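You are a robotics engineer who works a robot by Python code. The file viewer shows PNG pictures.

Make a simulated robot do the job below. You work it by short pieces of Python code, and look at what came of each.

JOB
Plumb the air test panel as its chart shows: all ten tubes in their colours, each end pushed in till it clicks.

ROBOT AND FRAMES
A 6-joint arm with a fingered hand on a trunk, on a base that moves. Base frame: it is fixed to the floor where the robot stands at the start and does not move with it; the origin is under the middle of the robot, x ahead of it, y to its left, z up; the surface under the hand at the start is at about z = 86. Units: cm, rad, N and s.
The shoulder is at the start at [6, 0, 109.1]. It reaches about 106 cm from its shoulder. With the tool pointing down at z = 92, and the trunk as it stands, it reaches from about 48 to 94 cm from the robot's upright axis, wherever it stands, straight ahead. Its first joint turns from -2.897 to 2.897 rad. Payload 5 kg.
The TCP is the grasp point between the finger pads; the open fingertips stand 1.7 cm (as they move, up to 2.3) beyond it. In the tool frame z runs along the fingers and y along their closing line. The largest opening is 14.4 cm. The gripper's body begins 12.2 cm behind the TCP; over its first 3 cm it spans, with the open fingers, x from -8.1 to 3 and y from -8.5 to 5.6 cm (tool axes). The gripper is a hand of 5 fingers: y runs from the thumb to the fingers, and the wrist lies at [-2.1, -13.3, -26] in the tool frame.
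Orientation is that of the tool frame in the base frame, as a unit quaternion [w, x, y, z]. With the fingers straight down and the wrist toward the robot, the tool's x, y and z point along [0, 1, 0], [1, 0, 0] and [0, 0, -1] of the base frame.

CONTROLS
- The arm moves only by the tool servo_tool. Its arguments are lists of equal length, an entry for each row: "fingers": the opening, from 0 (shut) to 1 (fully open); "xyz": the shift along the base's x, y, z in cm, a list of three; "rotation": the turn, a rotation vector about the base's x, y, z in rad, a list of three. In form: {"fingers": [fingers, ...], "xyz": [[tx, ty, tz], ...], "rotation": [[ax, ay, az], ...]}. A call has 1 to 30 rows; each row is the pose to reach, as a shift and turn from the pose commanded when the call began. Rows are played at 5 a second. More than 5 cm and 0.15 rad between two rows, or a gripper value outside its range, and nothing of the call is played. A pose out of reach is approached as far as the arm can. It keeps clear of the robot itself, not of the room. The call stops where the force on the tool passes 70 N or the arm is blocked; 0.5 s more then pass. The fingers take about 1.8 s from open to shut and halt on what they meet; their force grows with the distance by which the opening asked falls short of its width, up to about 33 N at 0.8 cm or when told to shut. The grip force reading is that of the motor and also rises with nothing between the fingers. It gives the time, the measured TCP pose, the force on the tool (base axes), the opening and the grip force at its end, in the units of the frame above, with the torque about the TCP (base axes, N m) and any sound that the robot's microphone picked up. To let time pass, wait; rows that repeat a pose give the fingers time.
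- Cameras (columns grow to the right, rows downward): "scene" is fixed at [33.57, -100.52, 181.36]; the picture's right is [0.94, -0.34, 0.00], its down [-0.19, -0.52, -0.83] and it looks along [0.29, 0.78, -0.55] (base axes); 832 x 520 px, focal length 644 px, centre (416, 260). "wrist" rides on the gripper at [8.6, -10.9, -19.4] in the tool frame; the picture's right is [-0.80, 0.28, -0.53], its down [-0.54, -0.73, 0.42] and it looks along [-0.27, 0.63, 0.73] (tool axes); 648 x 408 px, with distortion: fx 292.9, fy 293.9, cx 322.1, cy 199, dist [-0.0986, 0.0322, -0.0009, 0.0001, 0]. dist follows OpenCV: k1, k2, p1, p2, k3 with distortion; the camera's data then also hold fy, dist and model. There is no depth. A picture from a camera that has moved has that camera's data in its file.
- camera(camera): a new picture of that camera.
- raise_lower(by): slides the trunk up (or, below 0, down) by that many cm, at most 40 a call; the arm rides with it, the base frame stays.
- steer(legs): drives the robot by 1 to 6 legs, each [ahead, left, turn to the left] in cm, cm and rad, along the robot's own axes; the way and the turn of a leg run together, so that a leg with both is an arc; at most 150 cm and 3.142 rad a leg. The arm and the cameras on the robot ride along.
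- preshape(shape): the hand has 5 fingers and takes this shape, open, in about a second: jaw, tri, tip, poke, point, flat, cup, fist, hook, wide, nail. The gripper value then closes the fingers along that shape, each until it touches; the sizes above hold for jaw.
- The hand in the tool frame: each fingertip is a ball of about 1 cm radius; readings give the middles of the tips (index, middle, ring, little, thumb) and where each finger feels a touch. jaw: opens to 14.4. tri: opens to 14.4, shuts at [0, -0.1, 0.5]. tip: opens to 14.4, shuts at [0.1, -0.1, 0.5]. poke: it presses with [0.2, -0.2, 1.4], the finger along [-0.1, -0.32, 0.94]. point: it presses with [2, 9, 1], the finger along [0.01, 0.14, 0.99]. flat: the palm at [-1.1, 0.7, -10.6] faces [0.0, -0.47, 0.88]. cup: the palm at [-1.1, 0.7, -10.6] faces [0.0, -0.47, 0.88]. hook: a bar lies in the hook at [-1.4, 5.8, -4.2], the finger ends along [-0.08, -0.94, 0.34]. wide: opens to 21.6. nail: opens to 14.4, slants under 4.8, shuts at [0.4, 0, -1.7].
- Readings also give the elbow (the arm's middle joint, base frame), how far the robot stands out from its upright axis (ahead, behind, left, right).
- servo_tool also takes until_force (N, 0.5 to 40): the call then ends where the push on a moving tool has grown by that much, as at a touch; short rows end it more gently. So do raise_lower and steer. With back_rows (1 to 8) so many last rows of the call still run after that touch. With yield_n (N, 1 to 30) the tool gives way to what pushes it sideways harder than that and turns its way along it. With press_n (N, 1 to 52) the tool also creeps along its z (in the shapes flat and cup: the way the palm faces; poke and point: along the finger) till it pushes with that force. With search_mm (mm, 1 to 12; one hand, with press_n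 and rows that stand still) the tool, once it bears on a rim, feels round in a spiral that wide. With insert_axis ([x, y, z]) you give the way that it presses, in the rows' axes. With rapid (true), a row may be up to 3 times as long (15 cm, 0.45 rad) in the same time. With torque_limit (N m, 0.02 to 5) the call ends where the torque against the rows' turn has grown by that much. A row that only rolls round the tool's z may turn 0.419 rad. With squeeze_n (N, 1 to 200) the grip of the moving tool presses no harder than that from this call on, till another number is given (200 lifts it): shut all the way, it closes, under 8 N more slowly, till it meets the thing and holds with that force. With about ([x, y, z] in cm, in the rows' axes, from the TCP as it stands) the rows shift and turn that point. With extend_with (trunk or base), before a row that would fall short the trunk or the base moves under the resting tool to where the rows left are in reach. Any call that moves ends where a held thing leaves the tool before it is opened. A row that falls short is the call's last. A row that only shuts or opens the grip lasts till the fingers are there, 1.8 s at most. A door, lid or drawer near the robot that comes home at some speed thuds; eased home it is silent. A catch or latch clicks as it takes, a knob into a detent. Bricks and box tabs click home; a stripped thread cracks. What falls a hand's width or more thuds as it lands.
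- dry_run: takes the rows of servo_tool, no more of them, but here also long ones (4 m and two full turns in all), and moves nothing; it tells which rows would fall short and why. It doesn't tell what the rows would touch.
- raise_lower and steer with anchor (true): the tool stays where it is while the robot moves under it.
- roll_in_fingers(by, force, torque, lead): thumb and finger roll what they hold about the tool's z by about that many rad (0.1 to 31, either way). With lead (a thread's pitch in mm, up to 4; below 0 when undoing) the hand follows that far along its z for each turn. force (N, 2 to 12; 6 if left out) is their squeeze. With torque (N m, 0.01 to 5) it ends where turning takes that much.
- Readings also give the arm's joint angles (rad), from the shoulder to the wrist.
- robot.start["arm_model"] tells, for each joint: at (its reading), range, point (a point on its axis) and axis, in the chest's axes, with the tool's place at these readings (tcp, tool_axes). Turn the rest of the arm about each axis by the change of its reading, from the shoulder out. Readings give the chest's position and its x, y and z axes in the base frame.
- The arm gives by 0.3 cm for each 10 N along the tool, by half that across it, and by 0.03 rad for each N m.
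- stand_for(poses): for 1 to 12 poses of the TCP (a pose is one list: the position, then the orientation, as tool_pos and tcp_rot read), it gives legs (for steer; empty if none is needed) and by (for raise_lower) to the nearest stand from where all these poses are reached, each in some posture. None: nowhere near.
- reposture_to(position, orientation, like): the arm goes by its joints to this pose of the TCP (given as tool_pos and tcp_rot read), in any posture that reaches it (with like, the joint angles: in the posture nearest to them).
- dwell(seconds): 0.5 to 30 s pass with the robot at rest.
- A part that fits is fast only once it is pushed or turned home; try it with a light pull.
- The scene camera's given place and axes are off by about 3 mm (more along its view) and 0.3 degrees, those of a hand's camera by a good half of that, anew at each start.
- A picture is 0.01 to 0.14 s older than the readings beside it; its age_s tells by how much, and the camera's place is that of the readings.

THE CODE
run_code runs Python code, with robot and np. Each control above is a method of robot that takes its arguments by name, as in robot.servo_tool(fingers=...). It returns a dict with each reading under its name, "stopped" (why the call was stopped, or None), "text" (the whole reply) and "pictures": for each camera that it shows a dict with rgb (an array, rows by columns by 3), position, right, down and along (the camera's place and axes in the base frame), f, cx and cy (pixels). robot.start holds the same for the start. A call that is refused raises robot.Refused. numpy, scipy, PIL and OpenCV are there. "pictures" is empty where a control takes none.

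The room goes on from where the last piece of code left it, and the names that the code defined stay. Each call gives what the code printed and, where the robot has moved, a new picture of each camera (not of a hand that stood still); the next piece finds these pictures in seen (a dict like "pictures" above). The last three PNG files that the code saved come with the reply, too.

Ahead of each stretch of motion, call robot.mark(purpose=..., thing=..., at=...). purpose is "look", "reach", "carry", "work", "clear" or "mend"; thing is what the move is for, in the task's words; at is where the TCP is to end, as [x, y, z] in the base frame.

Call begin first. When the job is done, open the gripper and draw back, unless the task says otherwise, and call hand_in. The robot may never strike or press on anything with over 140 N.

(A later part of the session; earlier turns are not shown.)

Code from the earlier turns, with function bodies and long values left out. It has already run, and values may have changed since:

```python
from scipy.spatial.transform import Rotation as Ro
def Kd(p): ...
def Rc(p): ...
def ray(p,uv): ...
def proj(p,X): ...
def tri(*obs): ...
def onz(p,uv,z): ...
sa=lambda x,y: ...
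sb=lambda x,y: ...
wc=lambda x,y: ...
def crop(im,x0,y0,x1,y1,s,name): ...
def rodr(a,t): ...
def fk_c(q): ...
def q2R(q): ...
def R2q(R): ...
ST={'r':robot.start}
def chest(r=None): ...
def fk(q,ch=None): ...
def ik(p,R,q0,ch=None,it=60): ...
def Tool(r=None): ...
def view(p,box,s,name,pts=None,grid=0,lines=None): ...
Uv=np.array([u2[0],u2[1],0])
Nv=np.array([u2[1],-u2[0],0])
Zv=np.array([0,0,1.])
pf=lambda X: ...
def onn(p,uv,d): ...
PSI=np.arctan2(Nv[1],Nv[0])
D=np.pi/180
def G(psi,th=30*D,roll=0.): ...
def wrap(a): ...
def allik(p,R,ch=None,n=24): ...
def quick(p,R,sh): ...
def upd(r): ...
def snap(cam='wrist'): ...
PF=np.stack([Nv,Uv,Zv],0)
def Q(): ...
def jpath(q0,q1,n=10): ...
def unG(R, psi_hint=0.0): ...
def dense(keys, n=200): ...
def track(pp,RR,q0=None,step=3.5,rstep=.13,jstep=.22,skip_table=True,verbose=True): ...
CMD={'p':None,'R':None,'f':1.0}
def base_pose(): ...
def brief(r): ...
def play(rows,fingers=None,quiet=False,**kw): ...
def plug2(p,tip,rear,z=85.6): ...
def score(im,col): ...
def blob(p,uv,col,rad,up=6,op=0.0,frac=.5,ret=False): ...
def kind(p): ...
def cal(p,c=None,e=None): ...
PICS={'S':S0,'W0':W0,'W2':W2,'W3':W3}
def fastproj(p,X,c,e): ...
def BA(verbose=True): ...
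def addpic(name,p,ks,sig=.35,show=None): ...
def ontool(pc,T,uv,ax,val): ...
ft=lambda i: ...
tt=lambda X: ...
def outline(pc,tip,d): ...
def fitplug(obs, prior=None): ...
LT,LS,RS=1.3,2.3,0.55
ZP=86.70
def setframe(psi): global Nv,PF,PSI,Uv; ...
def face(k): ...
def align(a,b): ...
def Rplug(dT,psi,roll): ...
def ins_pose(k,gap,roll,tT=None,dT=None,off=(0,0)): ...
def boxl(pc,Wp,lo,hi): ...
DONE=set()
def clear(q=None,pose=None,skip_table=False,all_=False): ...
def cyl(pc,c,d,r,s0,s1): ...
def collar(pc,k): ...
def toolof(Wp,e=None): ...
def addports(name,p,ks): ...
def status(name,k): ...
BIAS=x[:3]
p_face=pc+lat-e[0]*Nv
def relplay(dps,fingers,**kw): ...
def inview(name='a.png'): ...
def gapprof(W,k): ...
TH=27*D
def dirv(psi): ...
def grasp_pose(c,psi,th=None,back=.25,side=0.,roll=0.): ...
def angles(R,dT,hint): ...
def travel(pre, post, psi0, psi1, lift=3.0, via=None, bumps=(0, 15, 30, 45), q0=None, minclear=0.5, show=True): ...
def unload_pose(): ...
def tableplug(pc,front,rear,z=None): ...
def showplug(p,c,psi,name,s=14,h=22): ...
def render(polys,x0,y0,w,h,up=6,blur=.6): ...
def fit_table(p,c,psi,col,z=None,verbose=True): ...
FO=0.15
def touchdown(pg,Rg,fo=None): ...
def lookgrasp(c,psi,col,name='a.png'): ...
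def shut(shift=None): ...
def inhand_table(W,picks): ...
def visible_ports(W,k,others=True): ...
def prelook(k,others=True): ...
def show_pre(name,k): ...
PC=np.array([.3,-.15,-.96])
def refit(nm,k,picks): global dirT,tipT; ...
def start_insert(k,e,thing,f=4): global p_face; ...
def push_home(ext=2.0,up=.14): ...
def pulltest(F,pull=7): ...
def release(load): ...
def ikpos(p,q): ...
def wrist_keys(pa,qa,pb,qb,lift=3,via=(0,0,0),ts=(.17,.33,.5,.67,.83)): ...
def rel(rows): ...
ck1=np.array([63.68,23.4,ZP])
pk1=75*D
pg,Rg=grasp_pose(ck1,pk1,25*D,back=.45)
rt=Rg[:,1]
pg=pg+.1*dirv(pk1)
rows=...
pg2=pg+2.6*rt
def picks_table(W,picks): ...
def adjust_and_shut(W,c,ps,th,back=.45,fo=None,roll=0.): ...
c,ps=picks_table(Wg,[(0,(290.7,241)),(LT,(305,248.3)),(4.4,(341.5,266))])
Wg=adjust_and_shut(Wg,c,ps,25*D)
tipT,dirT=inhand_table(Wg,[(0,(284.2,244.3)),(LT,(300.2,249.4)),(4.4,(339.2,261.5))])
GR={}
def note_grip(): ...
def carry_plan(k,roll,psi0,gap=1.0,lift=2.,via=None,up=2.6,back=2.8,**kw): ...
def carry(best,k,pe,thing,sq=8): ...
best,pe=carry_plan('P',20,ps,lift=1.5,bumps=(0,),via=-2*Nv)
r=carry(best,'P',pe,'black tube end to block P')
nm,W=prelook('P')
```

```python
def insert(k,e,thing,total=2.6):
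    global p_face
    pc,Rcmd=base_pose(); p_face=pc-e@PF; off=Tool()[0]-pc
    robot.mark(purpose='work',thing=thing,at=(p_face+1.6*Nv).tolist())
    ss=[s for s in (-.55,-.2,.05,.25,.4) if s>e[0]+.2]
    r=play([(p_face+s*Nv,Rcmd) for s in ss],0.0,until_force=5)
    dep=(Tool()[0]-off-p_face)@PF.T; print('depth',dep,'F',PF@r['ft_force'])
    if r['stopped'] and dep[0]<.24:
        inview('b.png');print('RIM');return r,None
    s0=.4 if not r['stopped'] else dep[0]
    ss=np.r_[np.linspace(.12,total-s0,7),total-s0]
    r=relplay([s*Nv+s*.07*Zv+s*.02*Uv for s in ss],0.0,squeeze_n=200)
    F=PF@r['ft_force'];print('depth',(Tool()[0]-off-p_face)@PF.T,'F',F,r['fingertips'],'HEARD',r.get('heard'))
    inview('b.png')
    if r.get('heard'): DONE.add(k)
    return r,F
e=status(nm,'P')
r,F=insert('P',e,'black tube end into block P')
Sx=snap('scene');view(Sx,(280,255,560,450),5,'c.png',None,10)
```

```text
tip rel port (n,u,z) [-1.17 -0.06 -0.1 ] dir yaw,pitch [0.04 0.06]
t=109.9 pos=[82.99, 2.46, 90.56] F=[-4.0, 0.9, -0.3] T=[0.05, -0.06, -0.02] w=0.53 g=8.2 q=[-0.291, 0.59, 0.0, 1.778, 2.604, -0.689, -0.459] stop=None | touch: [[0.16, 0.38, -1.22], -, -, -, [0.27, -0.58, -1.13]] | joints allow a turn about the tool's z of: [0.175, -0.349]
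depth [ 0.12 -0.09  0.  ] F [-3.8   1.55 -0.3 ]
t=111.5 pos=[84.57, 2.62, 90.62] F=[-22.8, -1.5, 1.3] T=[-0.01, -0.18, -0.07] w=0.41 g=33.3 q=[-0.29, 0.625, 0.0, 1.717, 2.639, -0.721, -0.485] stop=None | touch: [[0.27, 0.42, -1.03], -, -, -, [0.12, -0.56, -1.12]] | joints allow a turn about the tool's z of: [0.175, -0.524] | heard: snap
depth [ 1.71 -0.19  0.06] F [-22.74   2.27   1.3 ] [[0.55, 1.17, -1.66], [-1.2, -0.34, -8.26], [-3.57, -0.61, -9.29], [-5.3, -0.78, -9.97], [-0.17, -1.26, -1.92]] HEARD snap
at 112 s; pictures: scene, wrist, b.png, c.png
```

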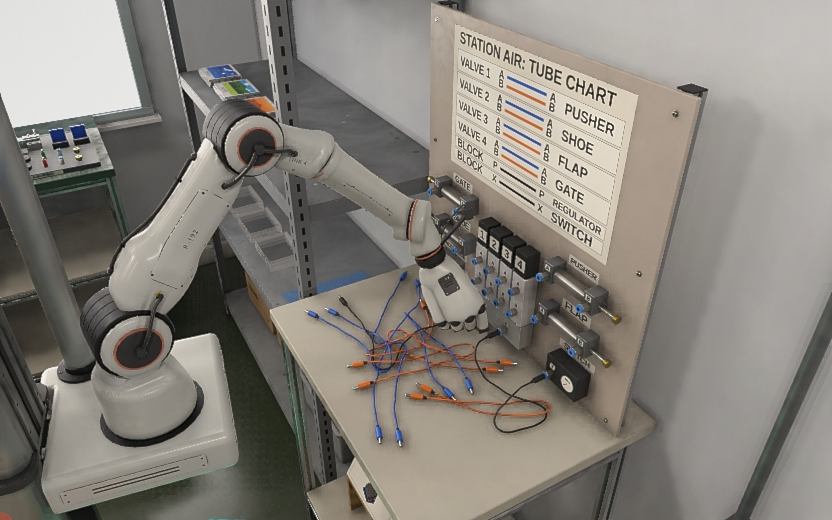

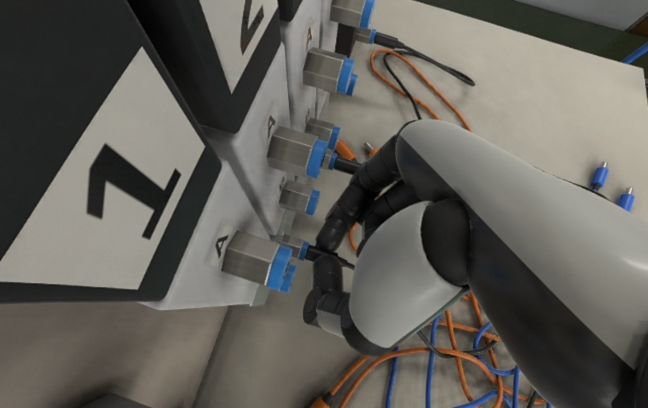

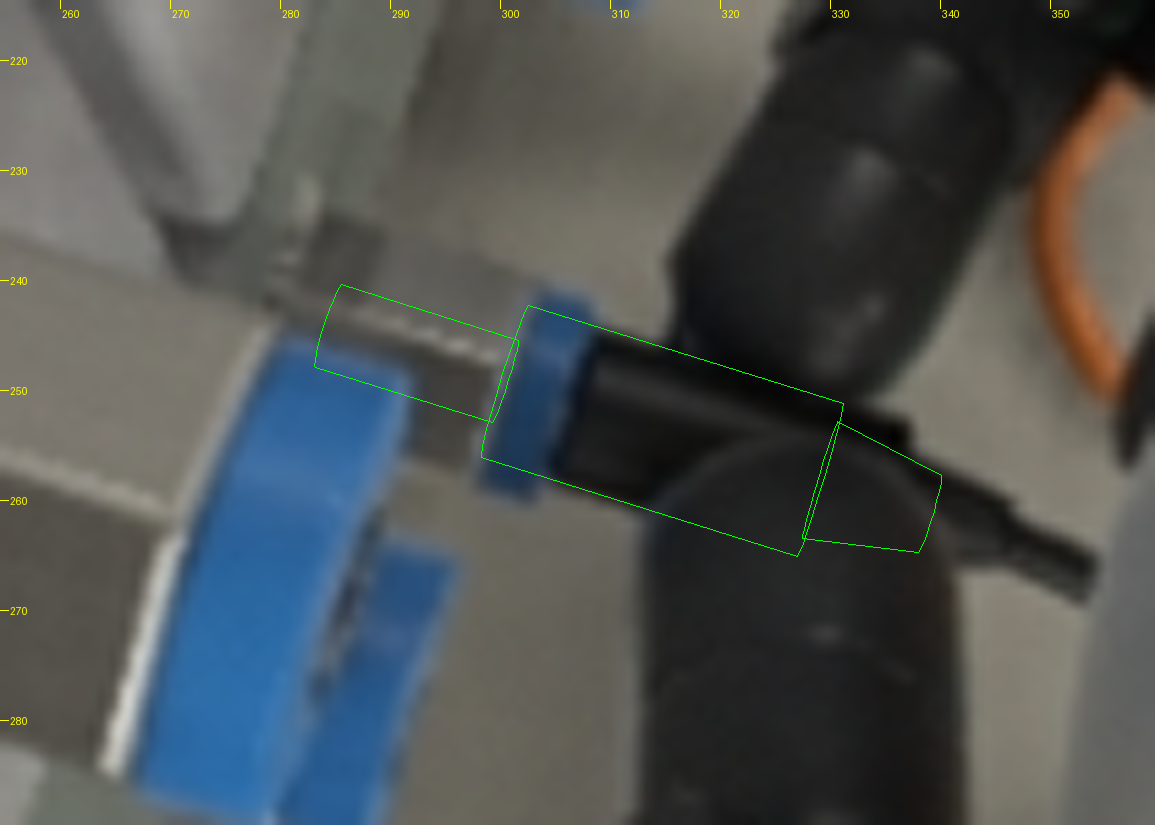

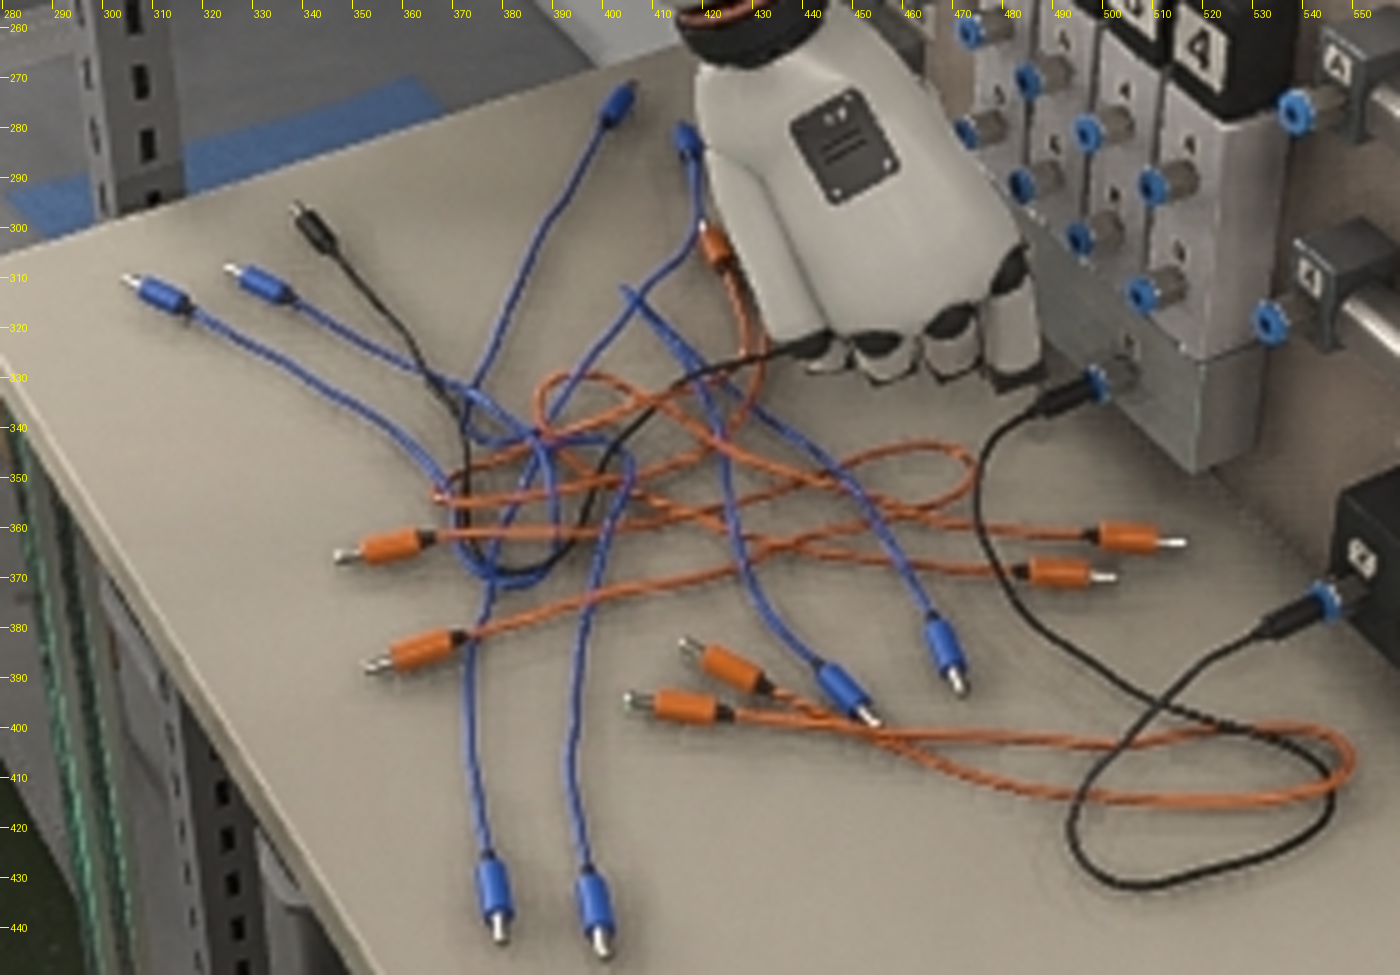

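```python
def from_px(p,rear,front,col):
    c,ps,L=tableplug(cal(p),front,rear); return fit_table(p,c,ps,col)
ck2,pk2=from_px(Sx,(344.5,303),(340,297.5),'black')
cb3,pb3=from_px(Sx,(336,313),(328,309.3),'blue');cb4,pb4=from_px(Sx,(316,315),(308,311.5),'blue')
showplug(Sx,ck2,pk2,'a.png')
def neigh(c,ps,others):
    d=dirv(ps);l=np.cross(Zv,d)
    for n,(c2,p2) in others.items(): print(n,'ahead,left of: tip',[round(float((c2+2.45*dirv(p2)-c)@v),1) for v in(d,l)],'front',[round(float((c2+1.15*dirv(p2)-c)@v),1) for v in(d,l)],'rear',[round(float((c2-1.15*dirv(p2)-c)@v),1) for v in(d,l)])
neigh(ck2,pk2,{'b3':(cb3,pb3)})
pg,Rg=grasp_pose(ck2,pk2,26*D,back=.5);ss=allik(pg,Rg,n=20);print(*ss,clear(ss[0],skip_table=True,all_=True))
```

```text
plug [59.9  23.71 86.7 ] nuz [62.98 13.52 86.7 ] psi 101.3 corr 0.885
plug [56.4  20.59 86.7 ] nuz [59.03 11.02 86.7 ] psi 119.1 corr 0.946
plug [51.7  21.45 86.7 ] nuz [54.53 12.64 86.7 ] psi 117.4 corr 0.915
b3 ahead,left of: tip [-0.0, 4.8] front [-1.3, 4.4] rear [-3.5, 3.7]
[-0.51  0.47  0.    2.34 -0.21 -0.53  0.97] [-0.51  0.47  0.    2.34  2.66  0.53 -2.44] [(1.2, 'table:thb2'), (9.5, 'post:thb'), (10.3, 'board:cam'), (15.8, 'reg:kn2')]
at 112 s; pictures: a.png
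```

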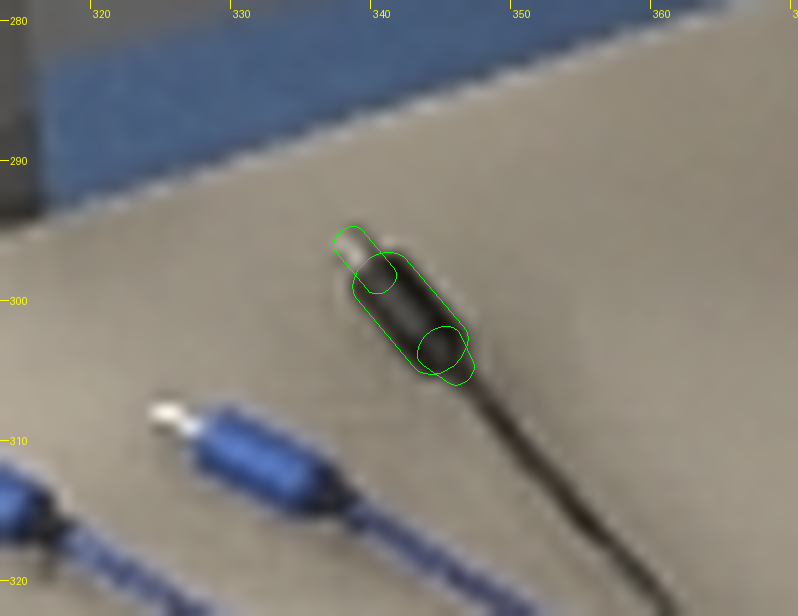

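```python
def travel_w(pre,post,qb_hint,lift=3.,via=(0,0,0),show=True,minclear=.5):
    q=Q()
    for p,R in pre: q=ik(p,R,q)[0]
    qb=ik(*post[0],qb_hint)[0]
    mk=wrist_keys(pre[-1][0],q,post[0][0],qb,lift=lift,via=np.array(via,float))
    rows,info=track(*dense(pre+[(a,b) for a,b,c in mk]+post,240),verbose=show)
    good=info['ok'] and info['lim']>.01 and info['clear'][0]>=minclear and np.abs(info['qend']-ik(*post[-1],qb)[0]).max()<.05
    return (rows,info) if good else None
def depart():
    p,R=Tool(); return [(p,R),(p-1.3*R[:,2]-.4*Nv,R),(p-2.8*R[:,2]-2.5*Nv,R)]
def reach(best,pg,thing):
    robot.mark(purpose='reach',thing=thing,at=pg.tolist());CMD['p']=None
    return play(best[0],FO)
def slide_down(c,ps,th,s,back=.5):
    # s>0: toward the index side; s<0: toward the thumb side
    pg,Rg=grasp_pose(c,ps,th,back=back);rt=Rg[:,1];d=dirv(ps);sg=np.sign(s);rows=[]
    for t,z in ((.12,1.0),(.25,.7),(.5,.62),(.78,.58),(1,.5)):
        a=-sg*max(abs(s)*t-.6,0)*3.5*D; pp,RR=grasp_pose(c+s*t*rt-.08*abs(s)*t*d,ps+a,th,back=back); rows.append((pp+[0,0,z],RR))
    r=play(rows,[.14,.13,.13,.13,.13],until_force=5)
    if not r['stopped']: r=play([(pp+[0,0,z],RR) for z in np.arange(.25,-.75,-.2)],.13,until_force=2.5)
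    print(r['fingertips']); return c+(s-.2*sg)*rt,ps+a
r=release(-F[0]);W=inview('b.png')
th=26*D;pg,Rg=grasp_pose(ck2,pk2,th,back=.5)
best=travel_w(depart(),[(pg+[0,0,4],Rg),(pg+[0,0,1.5],Rg)],ss[0],lift=2,via=-2*Nv)
r=reach(best,pg,'black tube, second end')
c,ps=slide_down(ck2,pk2,th,2.1)
Wg,cc,ps=lookgrasp(c,ps,'black')
```

```text
t=112.8 pos=[84.22, 2.69, 90.84] F=[0.0, -0.3, 0.4] T=[-0.02, 0.0, -0.02] w=1.96 g=0.1 q=[-0.29, 0.609, 0.0, 1.74, 2.628, -0.705, -0.478] stop=None | joints allow a turn about the tool's z of: [0.175, -0.524]
{'ok': True, 'n': 19, 'lim': 0.11, 'minj6': 0.41, 'clear': (1.1, 'P:idx'), 'qend': array([-0.51,  0.42,  0.  ,  2.36, -0.24, -0.49,  0.99])}
t=117.1 pos=[59.89, 23.3, 87.22] F=[-1.0, -0.5, -0.7] T=[0.02, 0.01, 0.01] w=2.22 g=0.0 q=[-0.51, 0.422, 0.0, 2.358, -0.239, -0.489, 0.99] stop=None | joints allow a turn about the tool's z of: [0.175, -4.363]
t=118.7 pos=[62.03, 23.36, 86.25] F=[0.2, -0.9, 0.3] T=[-0.01, -0.03, 0.02] w=1.82 g=0.0 q=[-0.532, 0.469, 0.0, 2.316, -0.04, -0.482, 0.883] stop=None | joints allow a turn about the tool's z of: [0.175, -4.363]
t=120.3 pos=[62.06, 23.52, 85.48] F=[0.2, -0.4, 0.5] T=[0.01, 0.01, -0.04] w=1.91 g=0.0 q=[-0.532, 0.49, 0.0, 2.309, -0.03, -0.497, 0.878] stop=stopped in row 5: the force on the tool changed by as much as was asked; the commanded pose now lies on the row's line, as far along as the tool got | touch: [[-0.27, 1.35, -0.66], -, -, -, -] | joints allow a turn about the tool's z of: [0.175, -4.363] | stopped in row 5: the force on the tool changed by as much as was asked; the commanded pose now lies on the row's line, as far along as the tool got
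[[0.43, 2.05, -1.65], [-1.26, -0.48, -6.72], [-3.54, -1.02, -7.77], [-5.13, -1.08, -8.7], [0.27, -2.1, -1.79]]
plug centre in tool [ 0.93 -0.48 -0.86] dir [ 0.9  -0.    0.44]
at 120 s; pictures: scene, wrist, b.png, a.png
```

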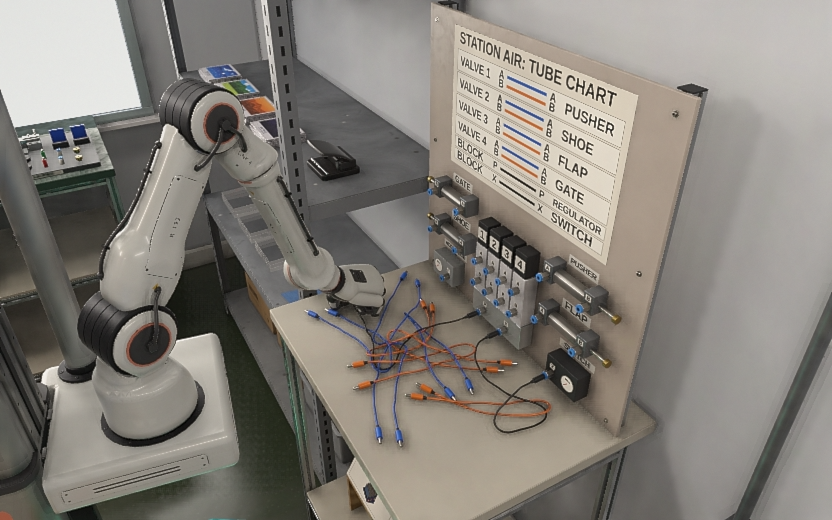

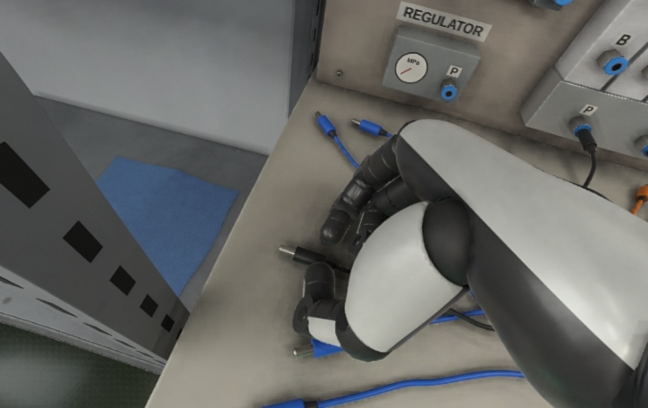

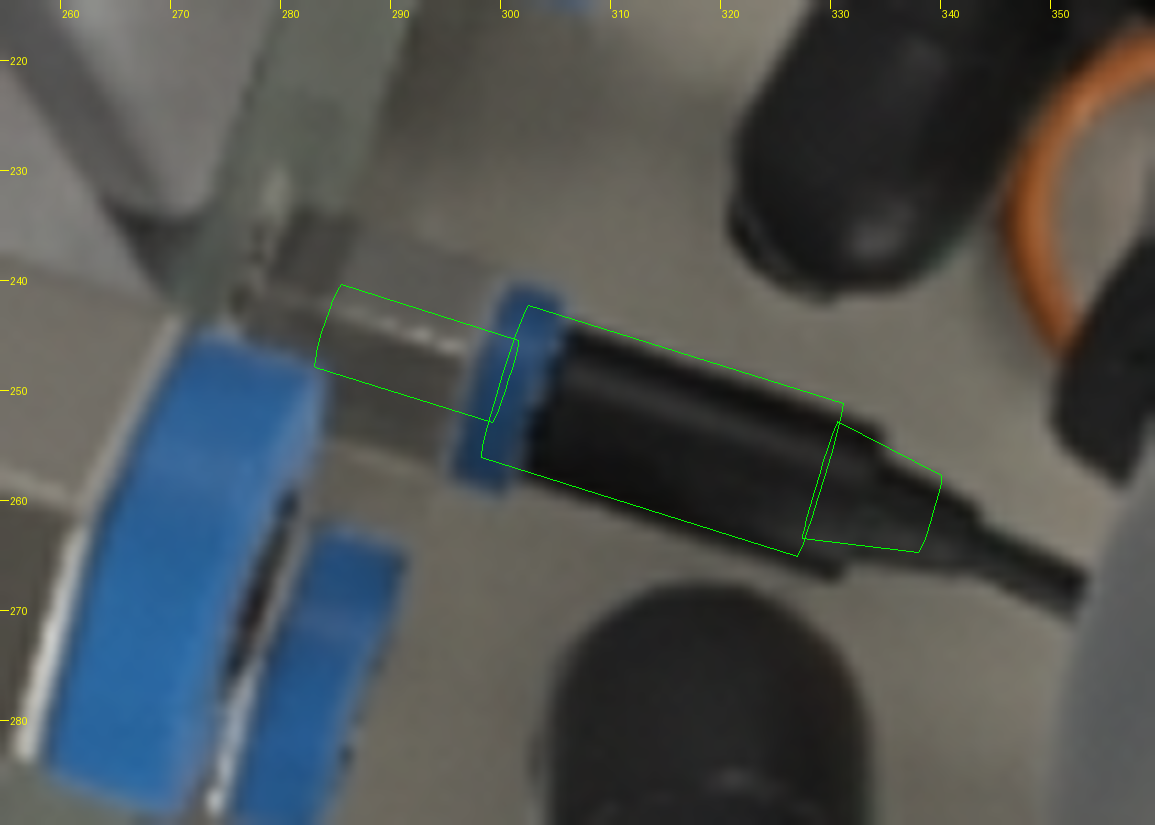

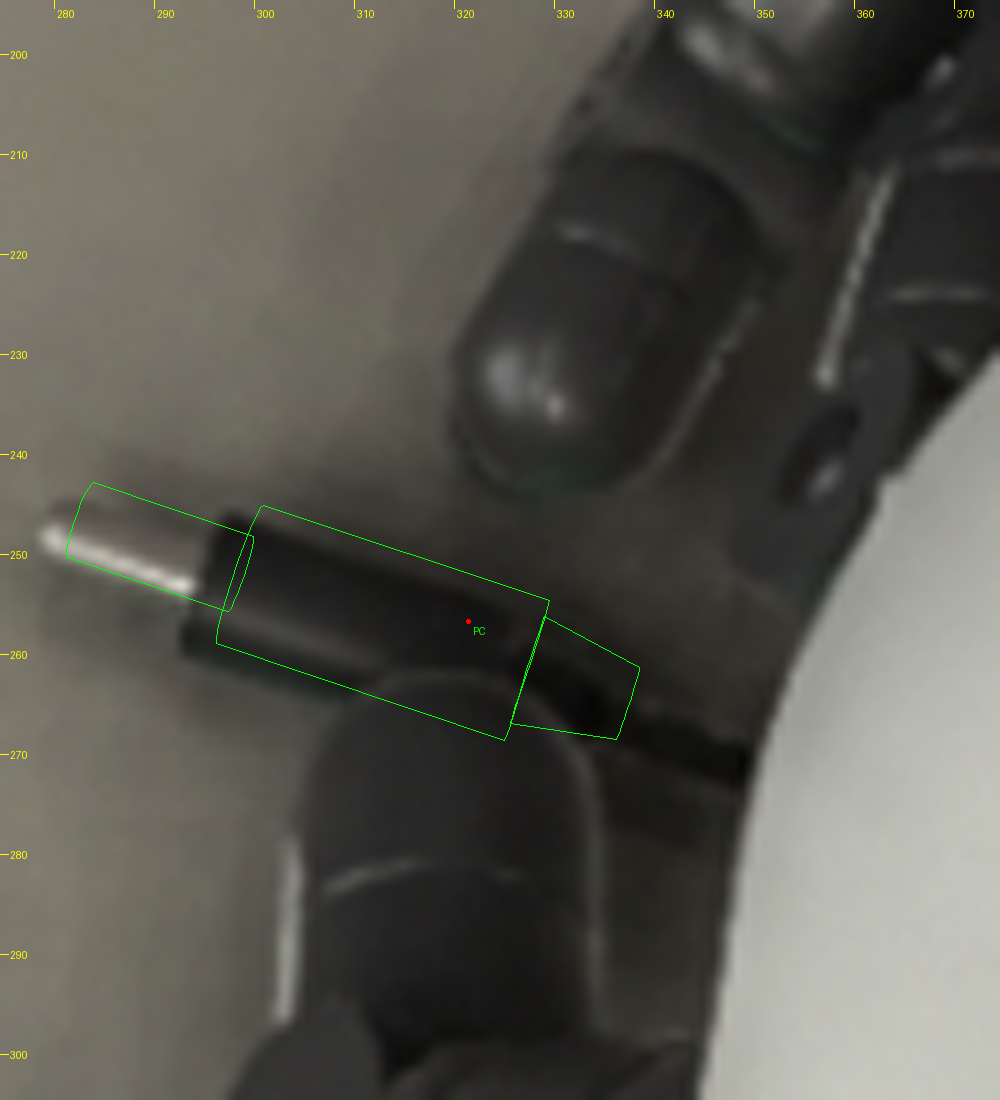

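```python
c,ps=picks_table(Wg,[(0,(278.8,247.3)),(LT,(294.8,252.7)),(4.4,(334,265.5))])
Wg=adjust_and_shut(Wg,c,ps,th)
```

```text
plug [61.58 24.31 86.7 ] psi 96.4 scale 1.01
shift [-0.52  0.35  0.  ] turn 0.6
t=121.2 pos=[61.49, 23.89, 85.51] F=[0.3, -0.1, -0.7] T=[0.02, -0.05, -0.04] w=1.91 g=0.1 q=[-0.541, 0.489, 0.0, 2.321, -0.026, -0.518, 0.89] stop=None | joints allow a turn about the tool's z of: [0.175, -4.363]
t=123.1 pos=[61.46, 23.85, 85.45] F=[-1.3, -0.1, 5.3] T=[-0.02, 0.06, -0.03] w=0.57 g=5.9 q=[-0.539, 0.492, 0.0, 2.321, -0.03, -0.524, 0.894] stop=None | mean force: [-0.8, 0.15, 3.94] | touch: [[0.39, 0.32, -1.31], -, -, -, [0.12, -0.96, -1.27]] | joints allow a turn about the tool's z of: [0.175, -4.363]
[[0.46, 1.03, -1.64], [-1.17, -0.42, -8.1], [-3.51, -0.89, -9.08], [-5.21, -0.88, -9.78], [0.46, -1.59, -1.81]]
at 123 s; pictures: scene, wrist, a.png
```

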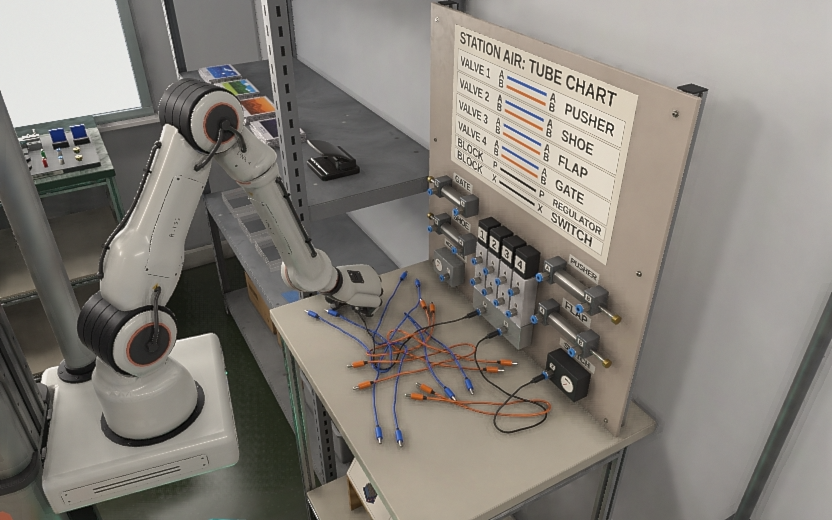

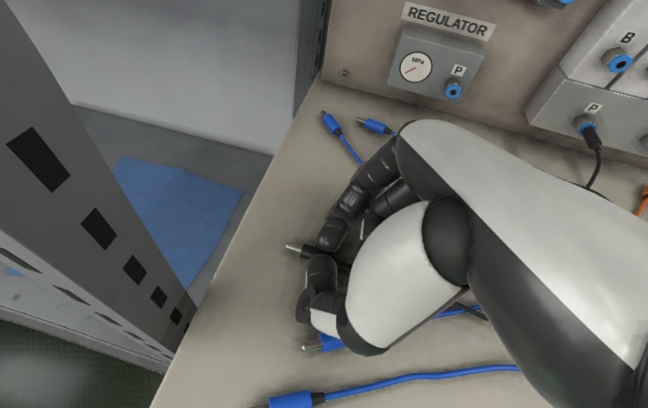

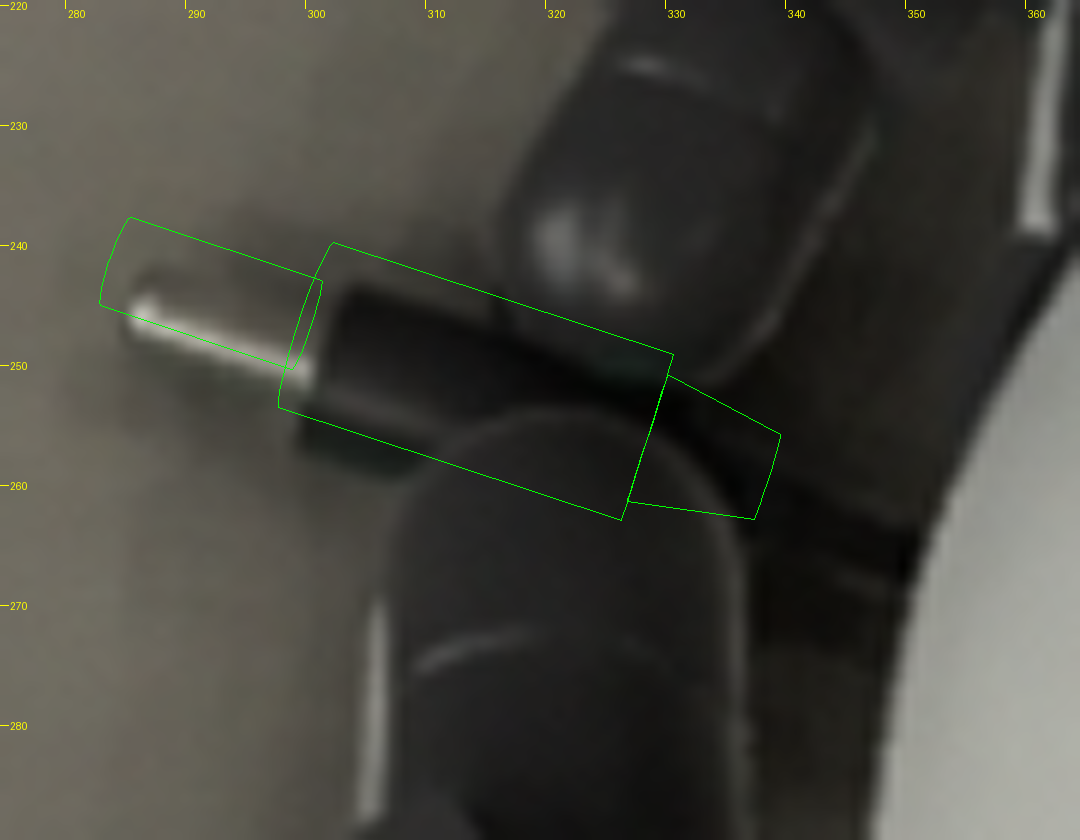

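```python
tipT,dirT=inhand_table(Wg,[(0,(285.3,245)),(LT,(301.2,250.2)),(4.4,(340,262.5))]);note_grip()
best,pe=carry_plan('reg',24,ps,lift=2,bumps=(0,),via=-1*Nv-2*Uv)
r=carry(best,'reg',pe,'black tube end to regulator P')
nm,W=prelook('reg')
```

```text
tip [ 3.02 -0.31  0.11] dir [ 0.9  -0.02  0.44] pitch,yaw 26.252175142974917 -0.8617844165132437 scale 0.999
{'w': 0.57, 'c': array([ 0.35, -0.26, -1.2 ]), 'pitch': np.float64(0.4581868920551254), 'yaw': np.float64(-0.015040975510534293)}
at full depth [(2.1, 'parts:cam'), (2.8, 'reg:idx2'), (2.8, 'shoeB:thb3'), (2.9, 'gateB:cam')]
0 True {'ok': True, 'n': 19, 'lim': 0.18, 'minj6': 0.28, 'clear': (1.0, 'table:thb2'), 'qend': array([-0.54,  0.62,  0.  ,  1.73,  2.69, -0.76, -0.25])}
t=127.7 pos=[79.4, 17.45, 90.27] F=[0.1, -0.7, -0.4] T=[0.01, -0.01, 0.05] w=0.34 g=7.8 q=[-0.536, 0.625, 0.0, 1.724, 2.686, -0.761, -0.262] stop=None | touch: [[0.33, 0.43, -1.14], -, -, -, [0.3, -0.49, -1.11]] | joints allow a turn about the tool's z of: [0.0, -5.411]
reg [-2.04  1.18] area ratio 0.82
shoeB [-4.76  4.73] area ratio 0.99
shoeA [-3.07  0.87] area ratio 0.94
pose err [-0.02 -0.1  -0.06]
model px tip [285.15 245.51] front [301.16 250.66] end [339.89 262.95]
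tip rel port (n,u,z) [-1.05 -0.15 -0.2 ] dir yaw,pitch [ 0.36 -0.25]
at 128 s; pictures: scene, wrist, a.png
```

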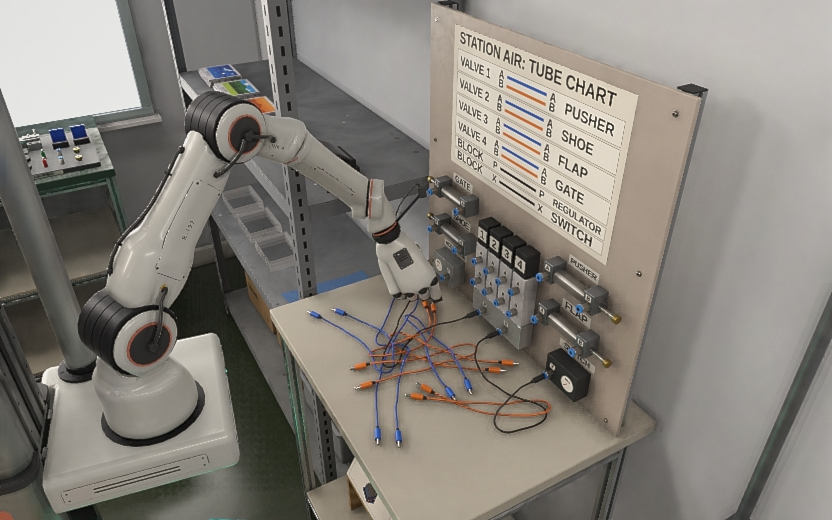

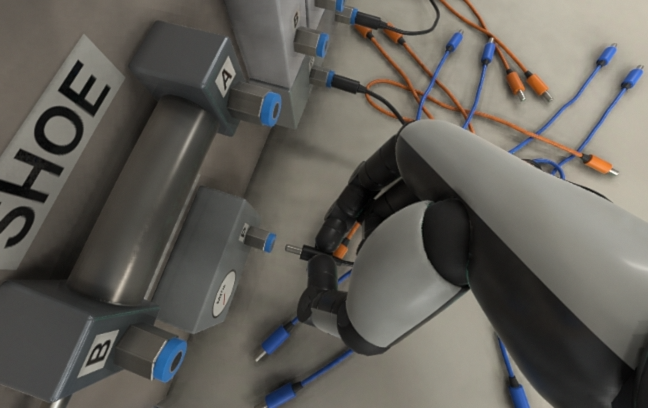

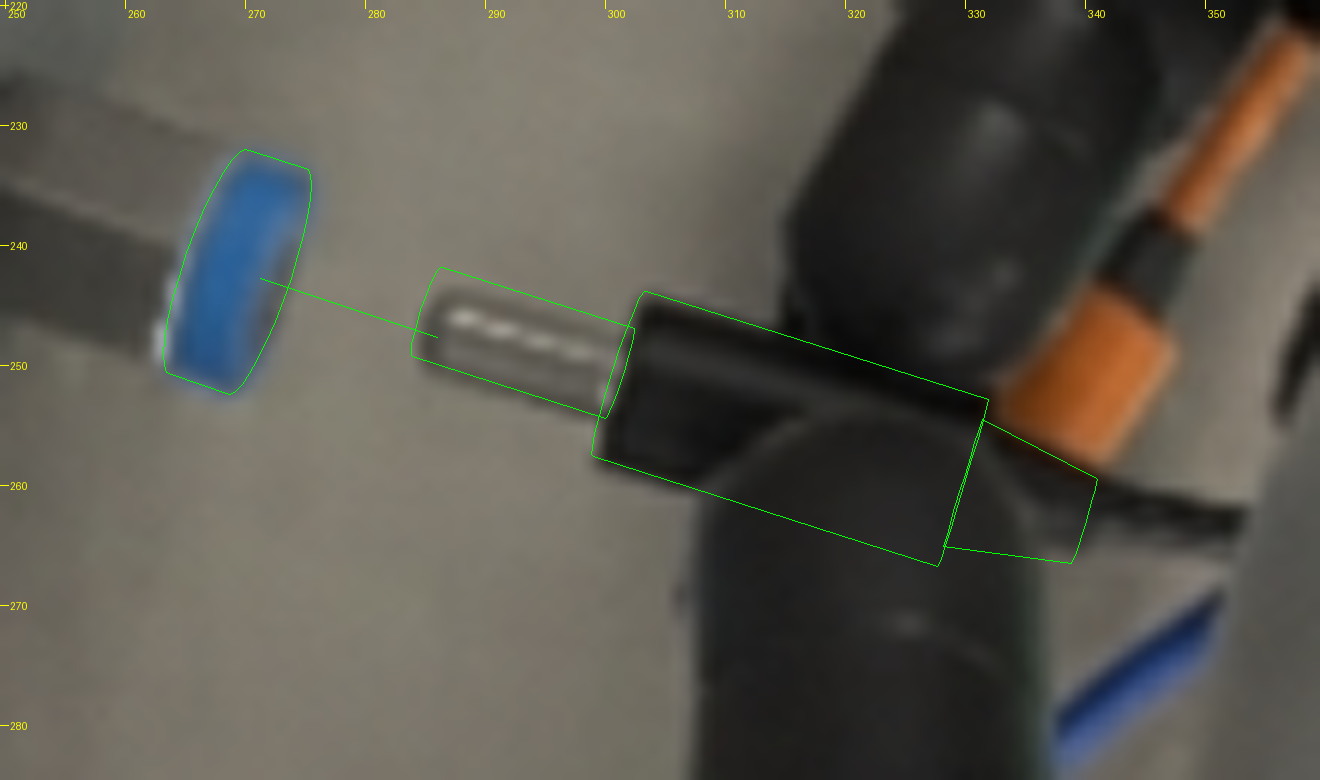

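```python
PC0=np.array([.3,-.15,-.96])
def refit(nm,k,picks):
    global tipT,dirT,PC
    W=PICS[nm];W['tool']=toolof(W)
    a=np.clip((GR['w']-ST['r']['width'])/.3,0,1); PC=np.array([.32,-.15,-1.15])*(1-a)+PC0*a if GR['w']>.45 else PC0
    tipT,dirT=fitplug([(W,s,uv,.5) for s,uv in picks],prior=(GR['pitch'],GR['yaw'])); PC=PC0
    return show_pre(nm,k)
def insert(k,e,thing,total=2.55):
    global p_face
    pc,Rcmd=base_pose(); p_face=pc-e@PF+.04*Uv; off=Tool()[0]-pc
    robot.mark(purpose='work',thing=thing,at=(p_face+1.6*Nv).tolist())
    ss=[s for s in (-.55,-.2,.05,.25,.45) if s>e[0]+.2]
    r=play([(p_face+s*Nv,Rcmd) for s in ss],0.0,until_force=5)
    dep=(Tool()[0]-off-p_face)@PF.T; F=PF@r['ft_force']; print('depth',dep,'F',F)
    if (r['stopped'] and dep[0]<.24) or (dep[0]<.15 and F[0]<-3):
        inview('b.png');print('RIM');return r,None
    s0=.45 if not r['stopped'] else dep[0]
    return home(k,total-s0,off)
def home(k,dist,off=0):
    ss=np.r_[np.linspace(.12,dist,7),dist]
    r=relplay([s*Nv+s*.07*Zv+s*.03*Uv for s in ss],0.0,squeeze_n=200)
    F=PF@r['ft_force'];print('depth',(Tool()[0]-off-p_face)@PF.T,'F',F,r['fingertips'],'HEARD',r.get('heard'))
    inview('b.png')
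    if r.get('heard'): DONE.add(k)
    return r,F
e=refit(nm,'reg',[(0,(285.2,246.8)),(LT,(301,251.2)),(4.4,(340.5,261.5))])
r,F=insert('reg',e,'black tube end into regulator P')
Sx=snap('scene');view(Sx,(290,255,560,450),5,'c.png',None,10)
```

```text
tip [ 2.9  -0.28  0.34] dir [ 0.88 -0.05  0.47] pitch,yaw [27.93 -3.01] res [ 0.04  0.14  0.58  0.02 -0.68  0.08  0.18  0.29 -0.3   0.15 -0.47]
model px tip [285.22 246.87] front [301.29 251.21] end [340.16 261.54]
tip rel port (n,u,z) [-1.06 -0.07 -0.45] dir yaw,pitch [ 3.   -0.92]
t=129.3 pos=[80.77, 17.72, 90.68] F=[-4.0, -1.9, 0.3] T=[0.01, -0.03, 0.01] w=0.34 g=8.3 q=[-0.531, 0.649, 0.0, 1.67, 2.716, -0.787, -0.288] stop=None | touch: [[0.29, 0.39, -1.14], -, -, -, [0.22, -0.59, -1.14]] | joints allow a turn about the tool's z of: [0.0, -5.411]
depth [ 0.34 -0.07 -0.04] F [-4.26 -1.22  0.3 ]
t=131.0 pos=[81.98, 17.91, 90.86] F=[-26.7, -4.3, 1.1] T=[0.03, -0.17, -0.16] w=0.18 g=32.4 q=[-0.522, 0.682, 0.0, 1.613, 2.742, -0.815, -0.311] stop=None | touch: [[0.23, 0.5, -0.9], -, -, -, [-0.14, -0.5, -0.99]] | joints allow a turn about the tool's z of: [0.0, -5.585]
depth [ 1.56 -0.08  0.14] F [-27.04   0.16   1.1 ] [[0.48, 1.22, -1.47], [-1.23, -0.32, -8.35], [-3.62, -0.62, -9.28], [-5.33, -0.69, -10.02], [-0.26, -1.11, -1.85]] HEARD None
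at 131 s; pictures: scene, wrist, a.png, b.png, c.png
```

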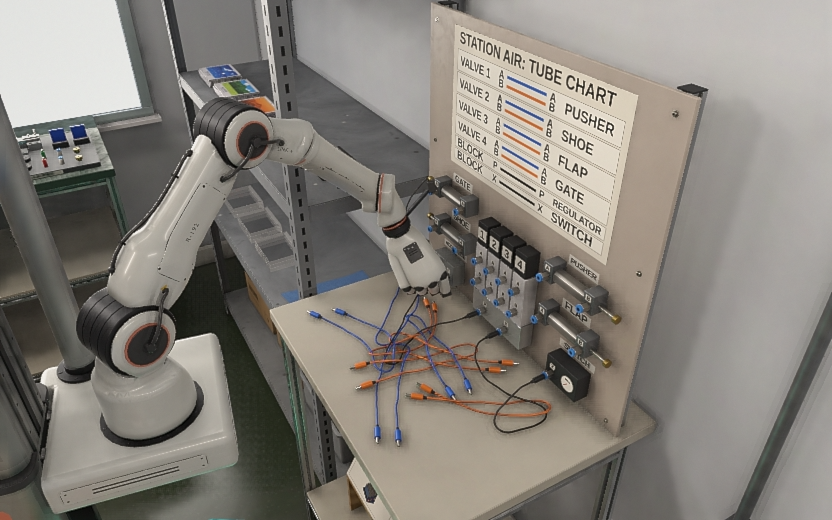

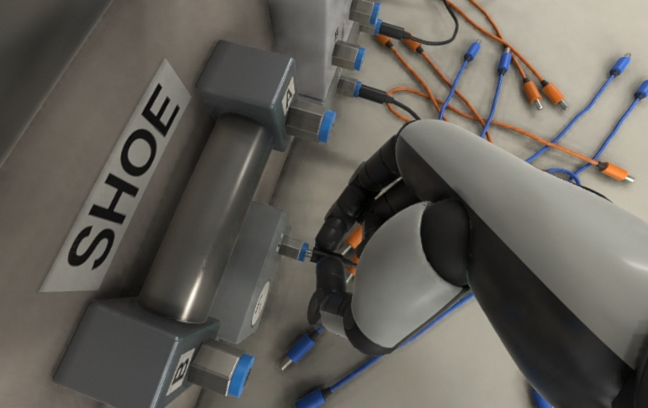

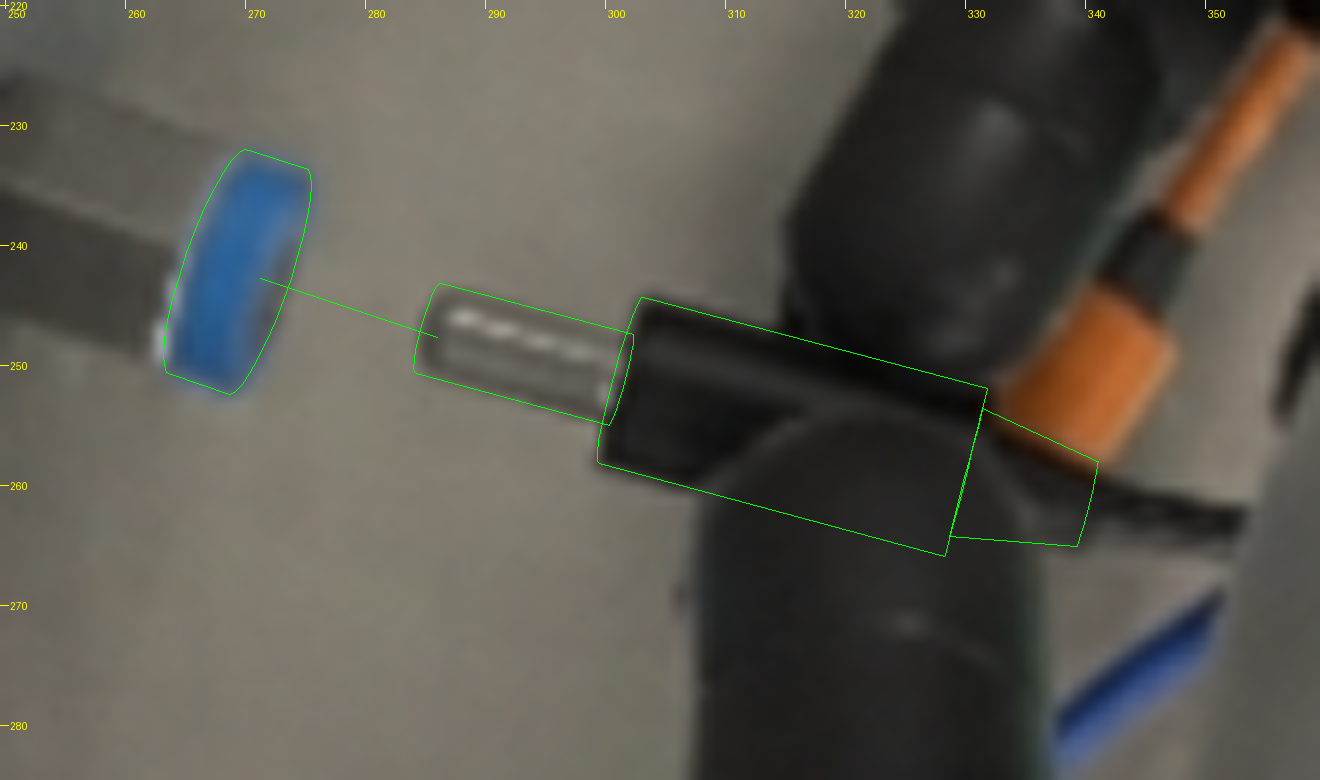

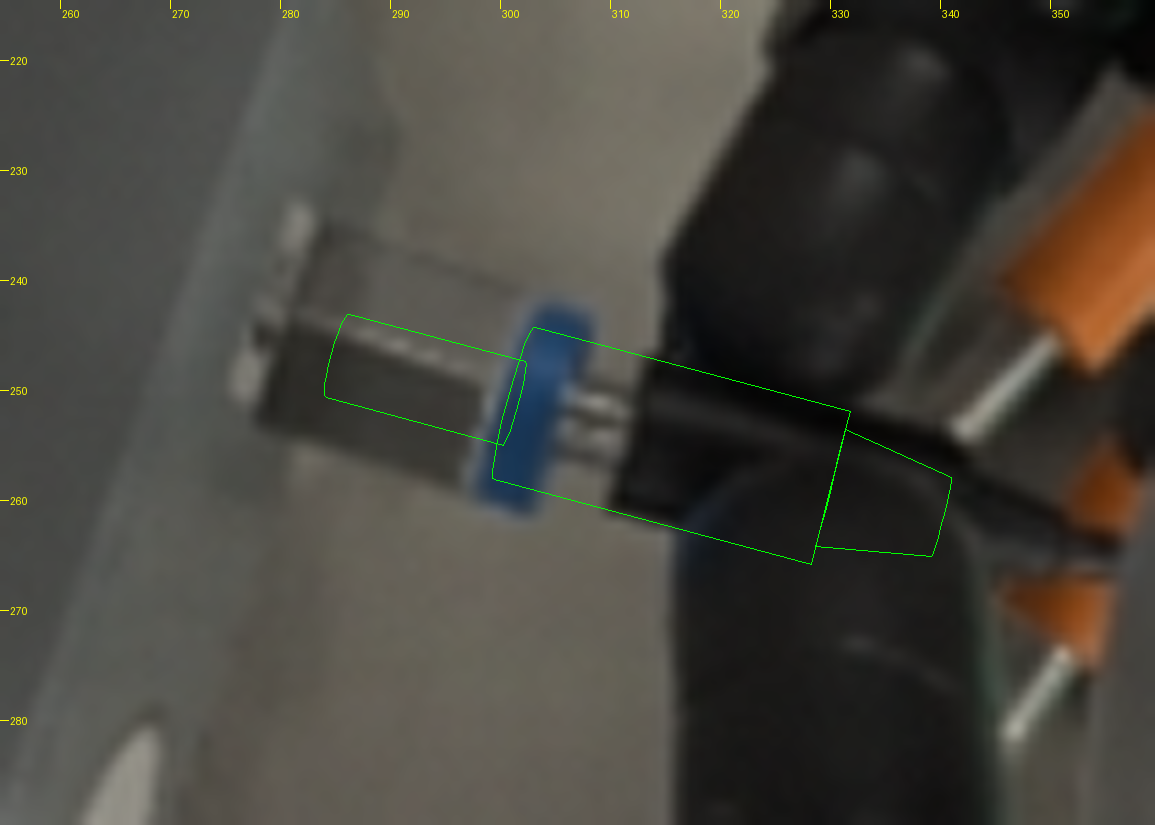

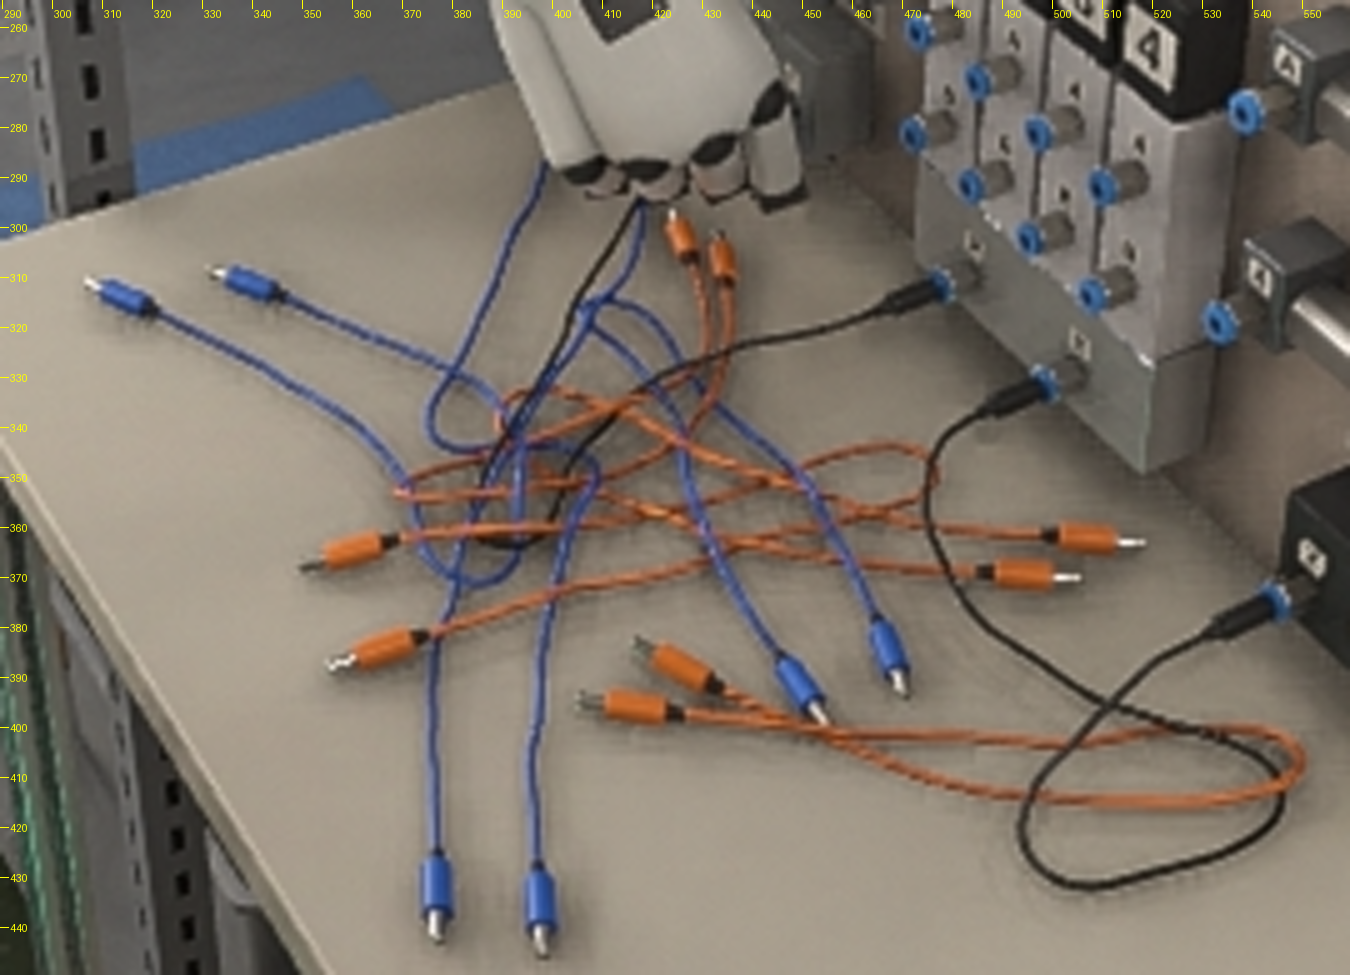

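```python
def regrip_pose(k,depth,roll):
    dT=np.array([np.cos(TH),0,np.sin(TH)]);tT=np.array([.35,-.1,-1.45])+2.95*dT
    pe,Re=ins_pose(k,-depth,roll*D,tT,dT);return pe-BIAS,Re,tT,dT
robot.mark(purpose='mend',thing='black tube end in regulator P',at=Tool()[0].tolist())
b=24/20
r=relplay([-b*.6*Nv,-b*Nv,-(b+.1)*Nv,-(b+.2)*Nv],[0,0.05,.12,.13])
pe,Re,tipT,dirT=regrip_pose('reg',.8,24);p,R=Tool();print(PF@(pe-p));CMD['p']=None
r=play([((p+pe)/2,Re),(pe,Re)],.13)
W=inview('b.png')
```

```text
t=132.3 pos=[81.54, 17.96, 90.96] F=[0.7, 0.4, -0.6] T=[0.02, -0.01, -0.04] w=1.87 g=0.2 q=[-0.525, 0.661, 0.0, 1.642, 2.73, -0.798, -0.302] stop=None | joints allow a turn about the tool's z of: [0.0, -5.411]
[-0.29  0.15 -0.54]
t=133.2 pos=[81.12, 18.21, 90.34] F=[0.2, 0.1, 0.0] T=[0.02, -0.02, 0.02] w=1.97 g=0.1 q=[-0.534, 0.66, 0.0, 1.674, 2.672, -0.754, -0.253] stop=None | joints allow a turn about the tool's z of: [0.175, -5.411]
at 133 s; pictures: scene, wrist, b.png
```

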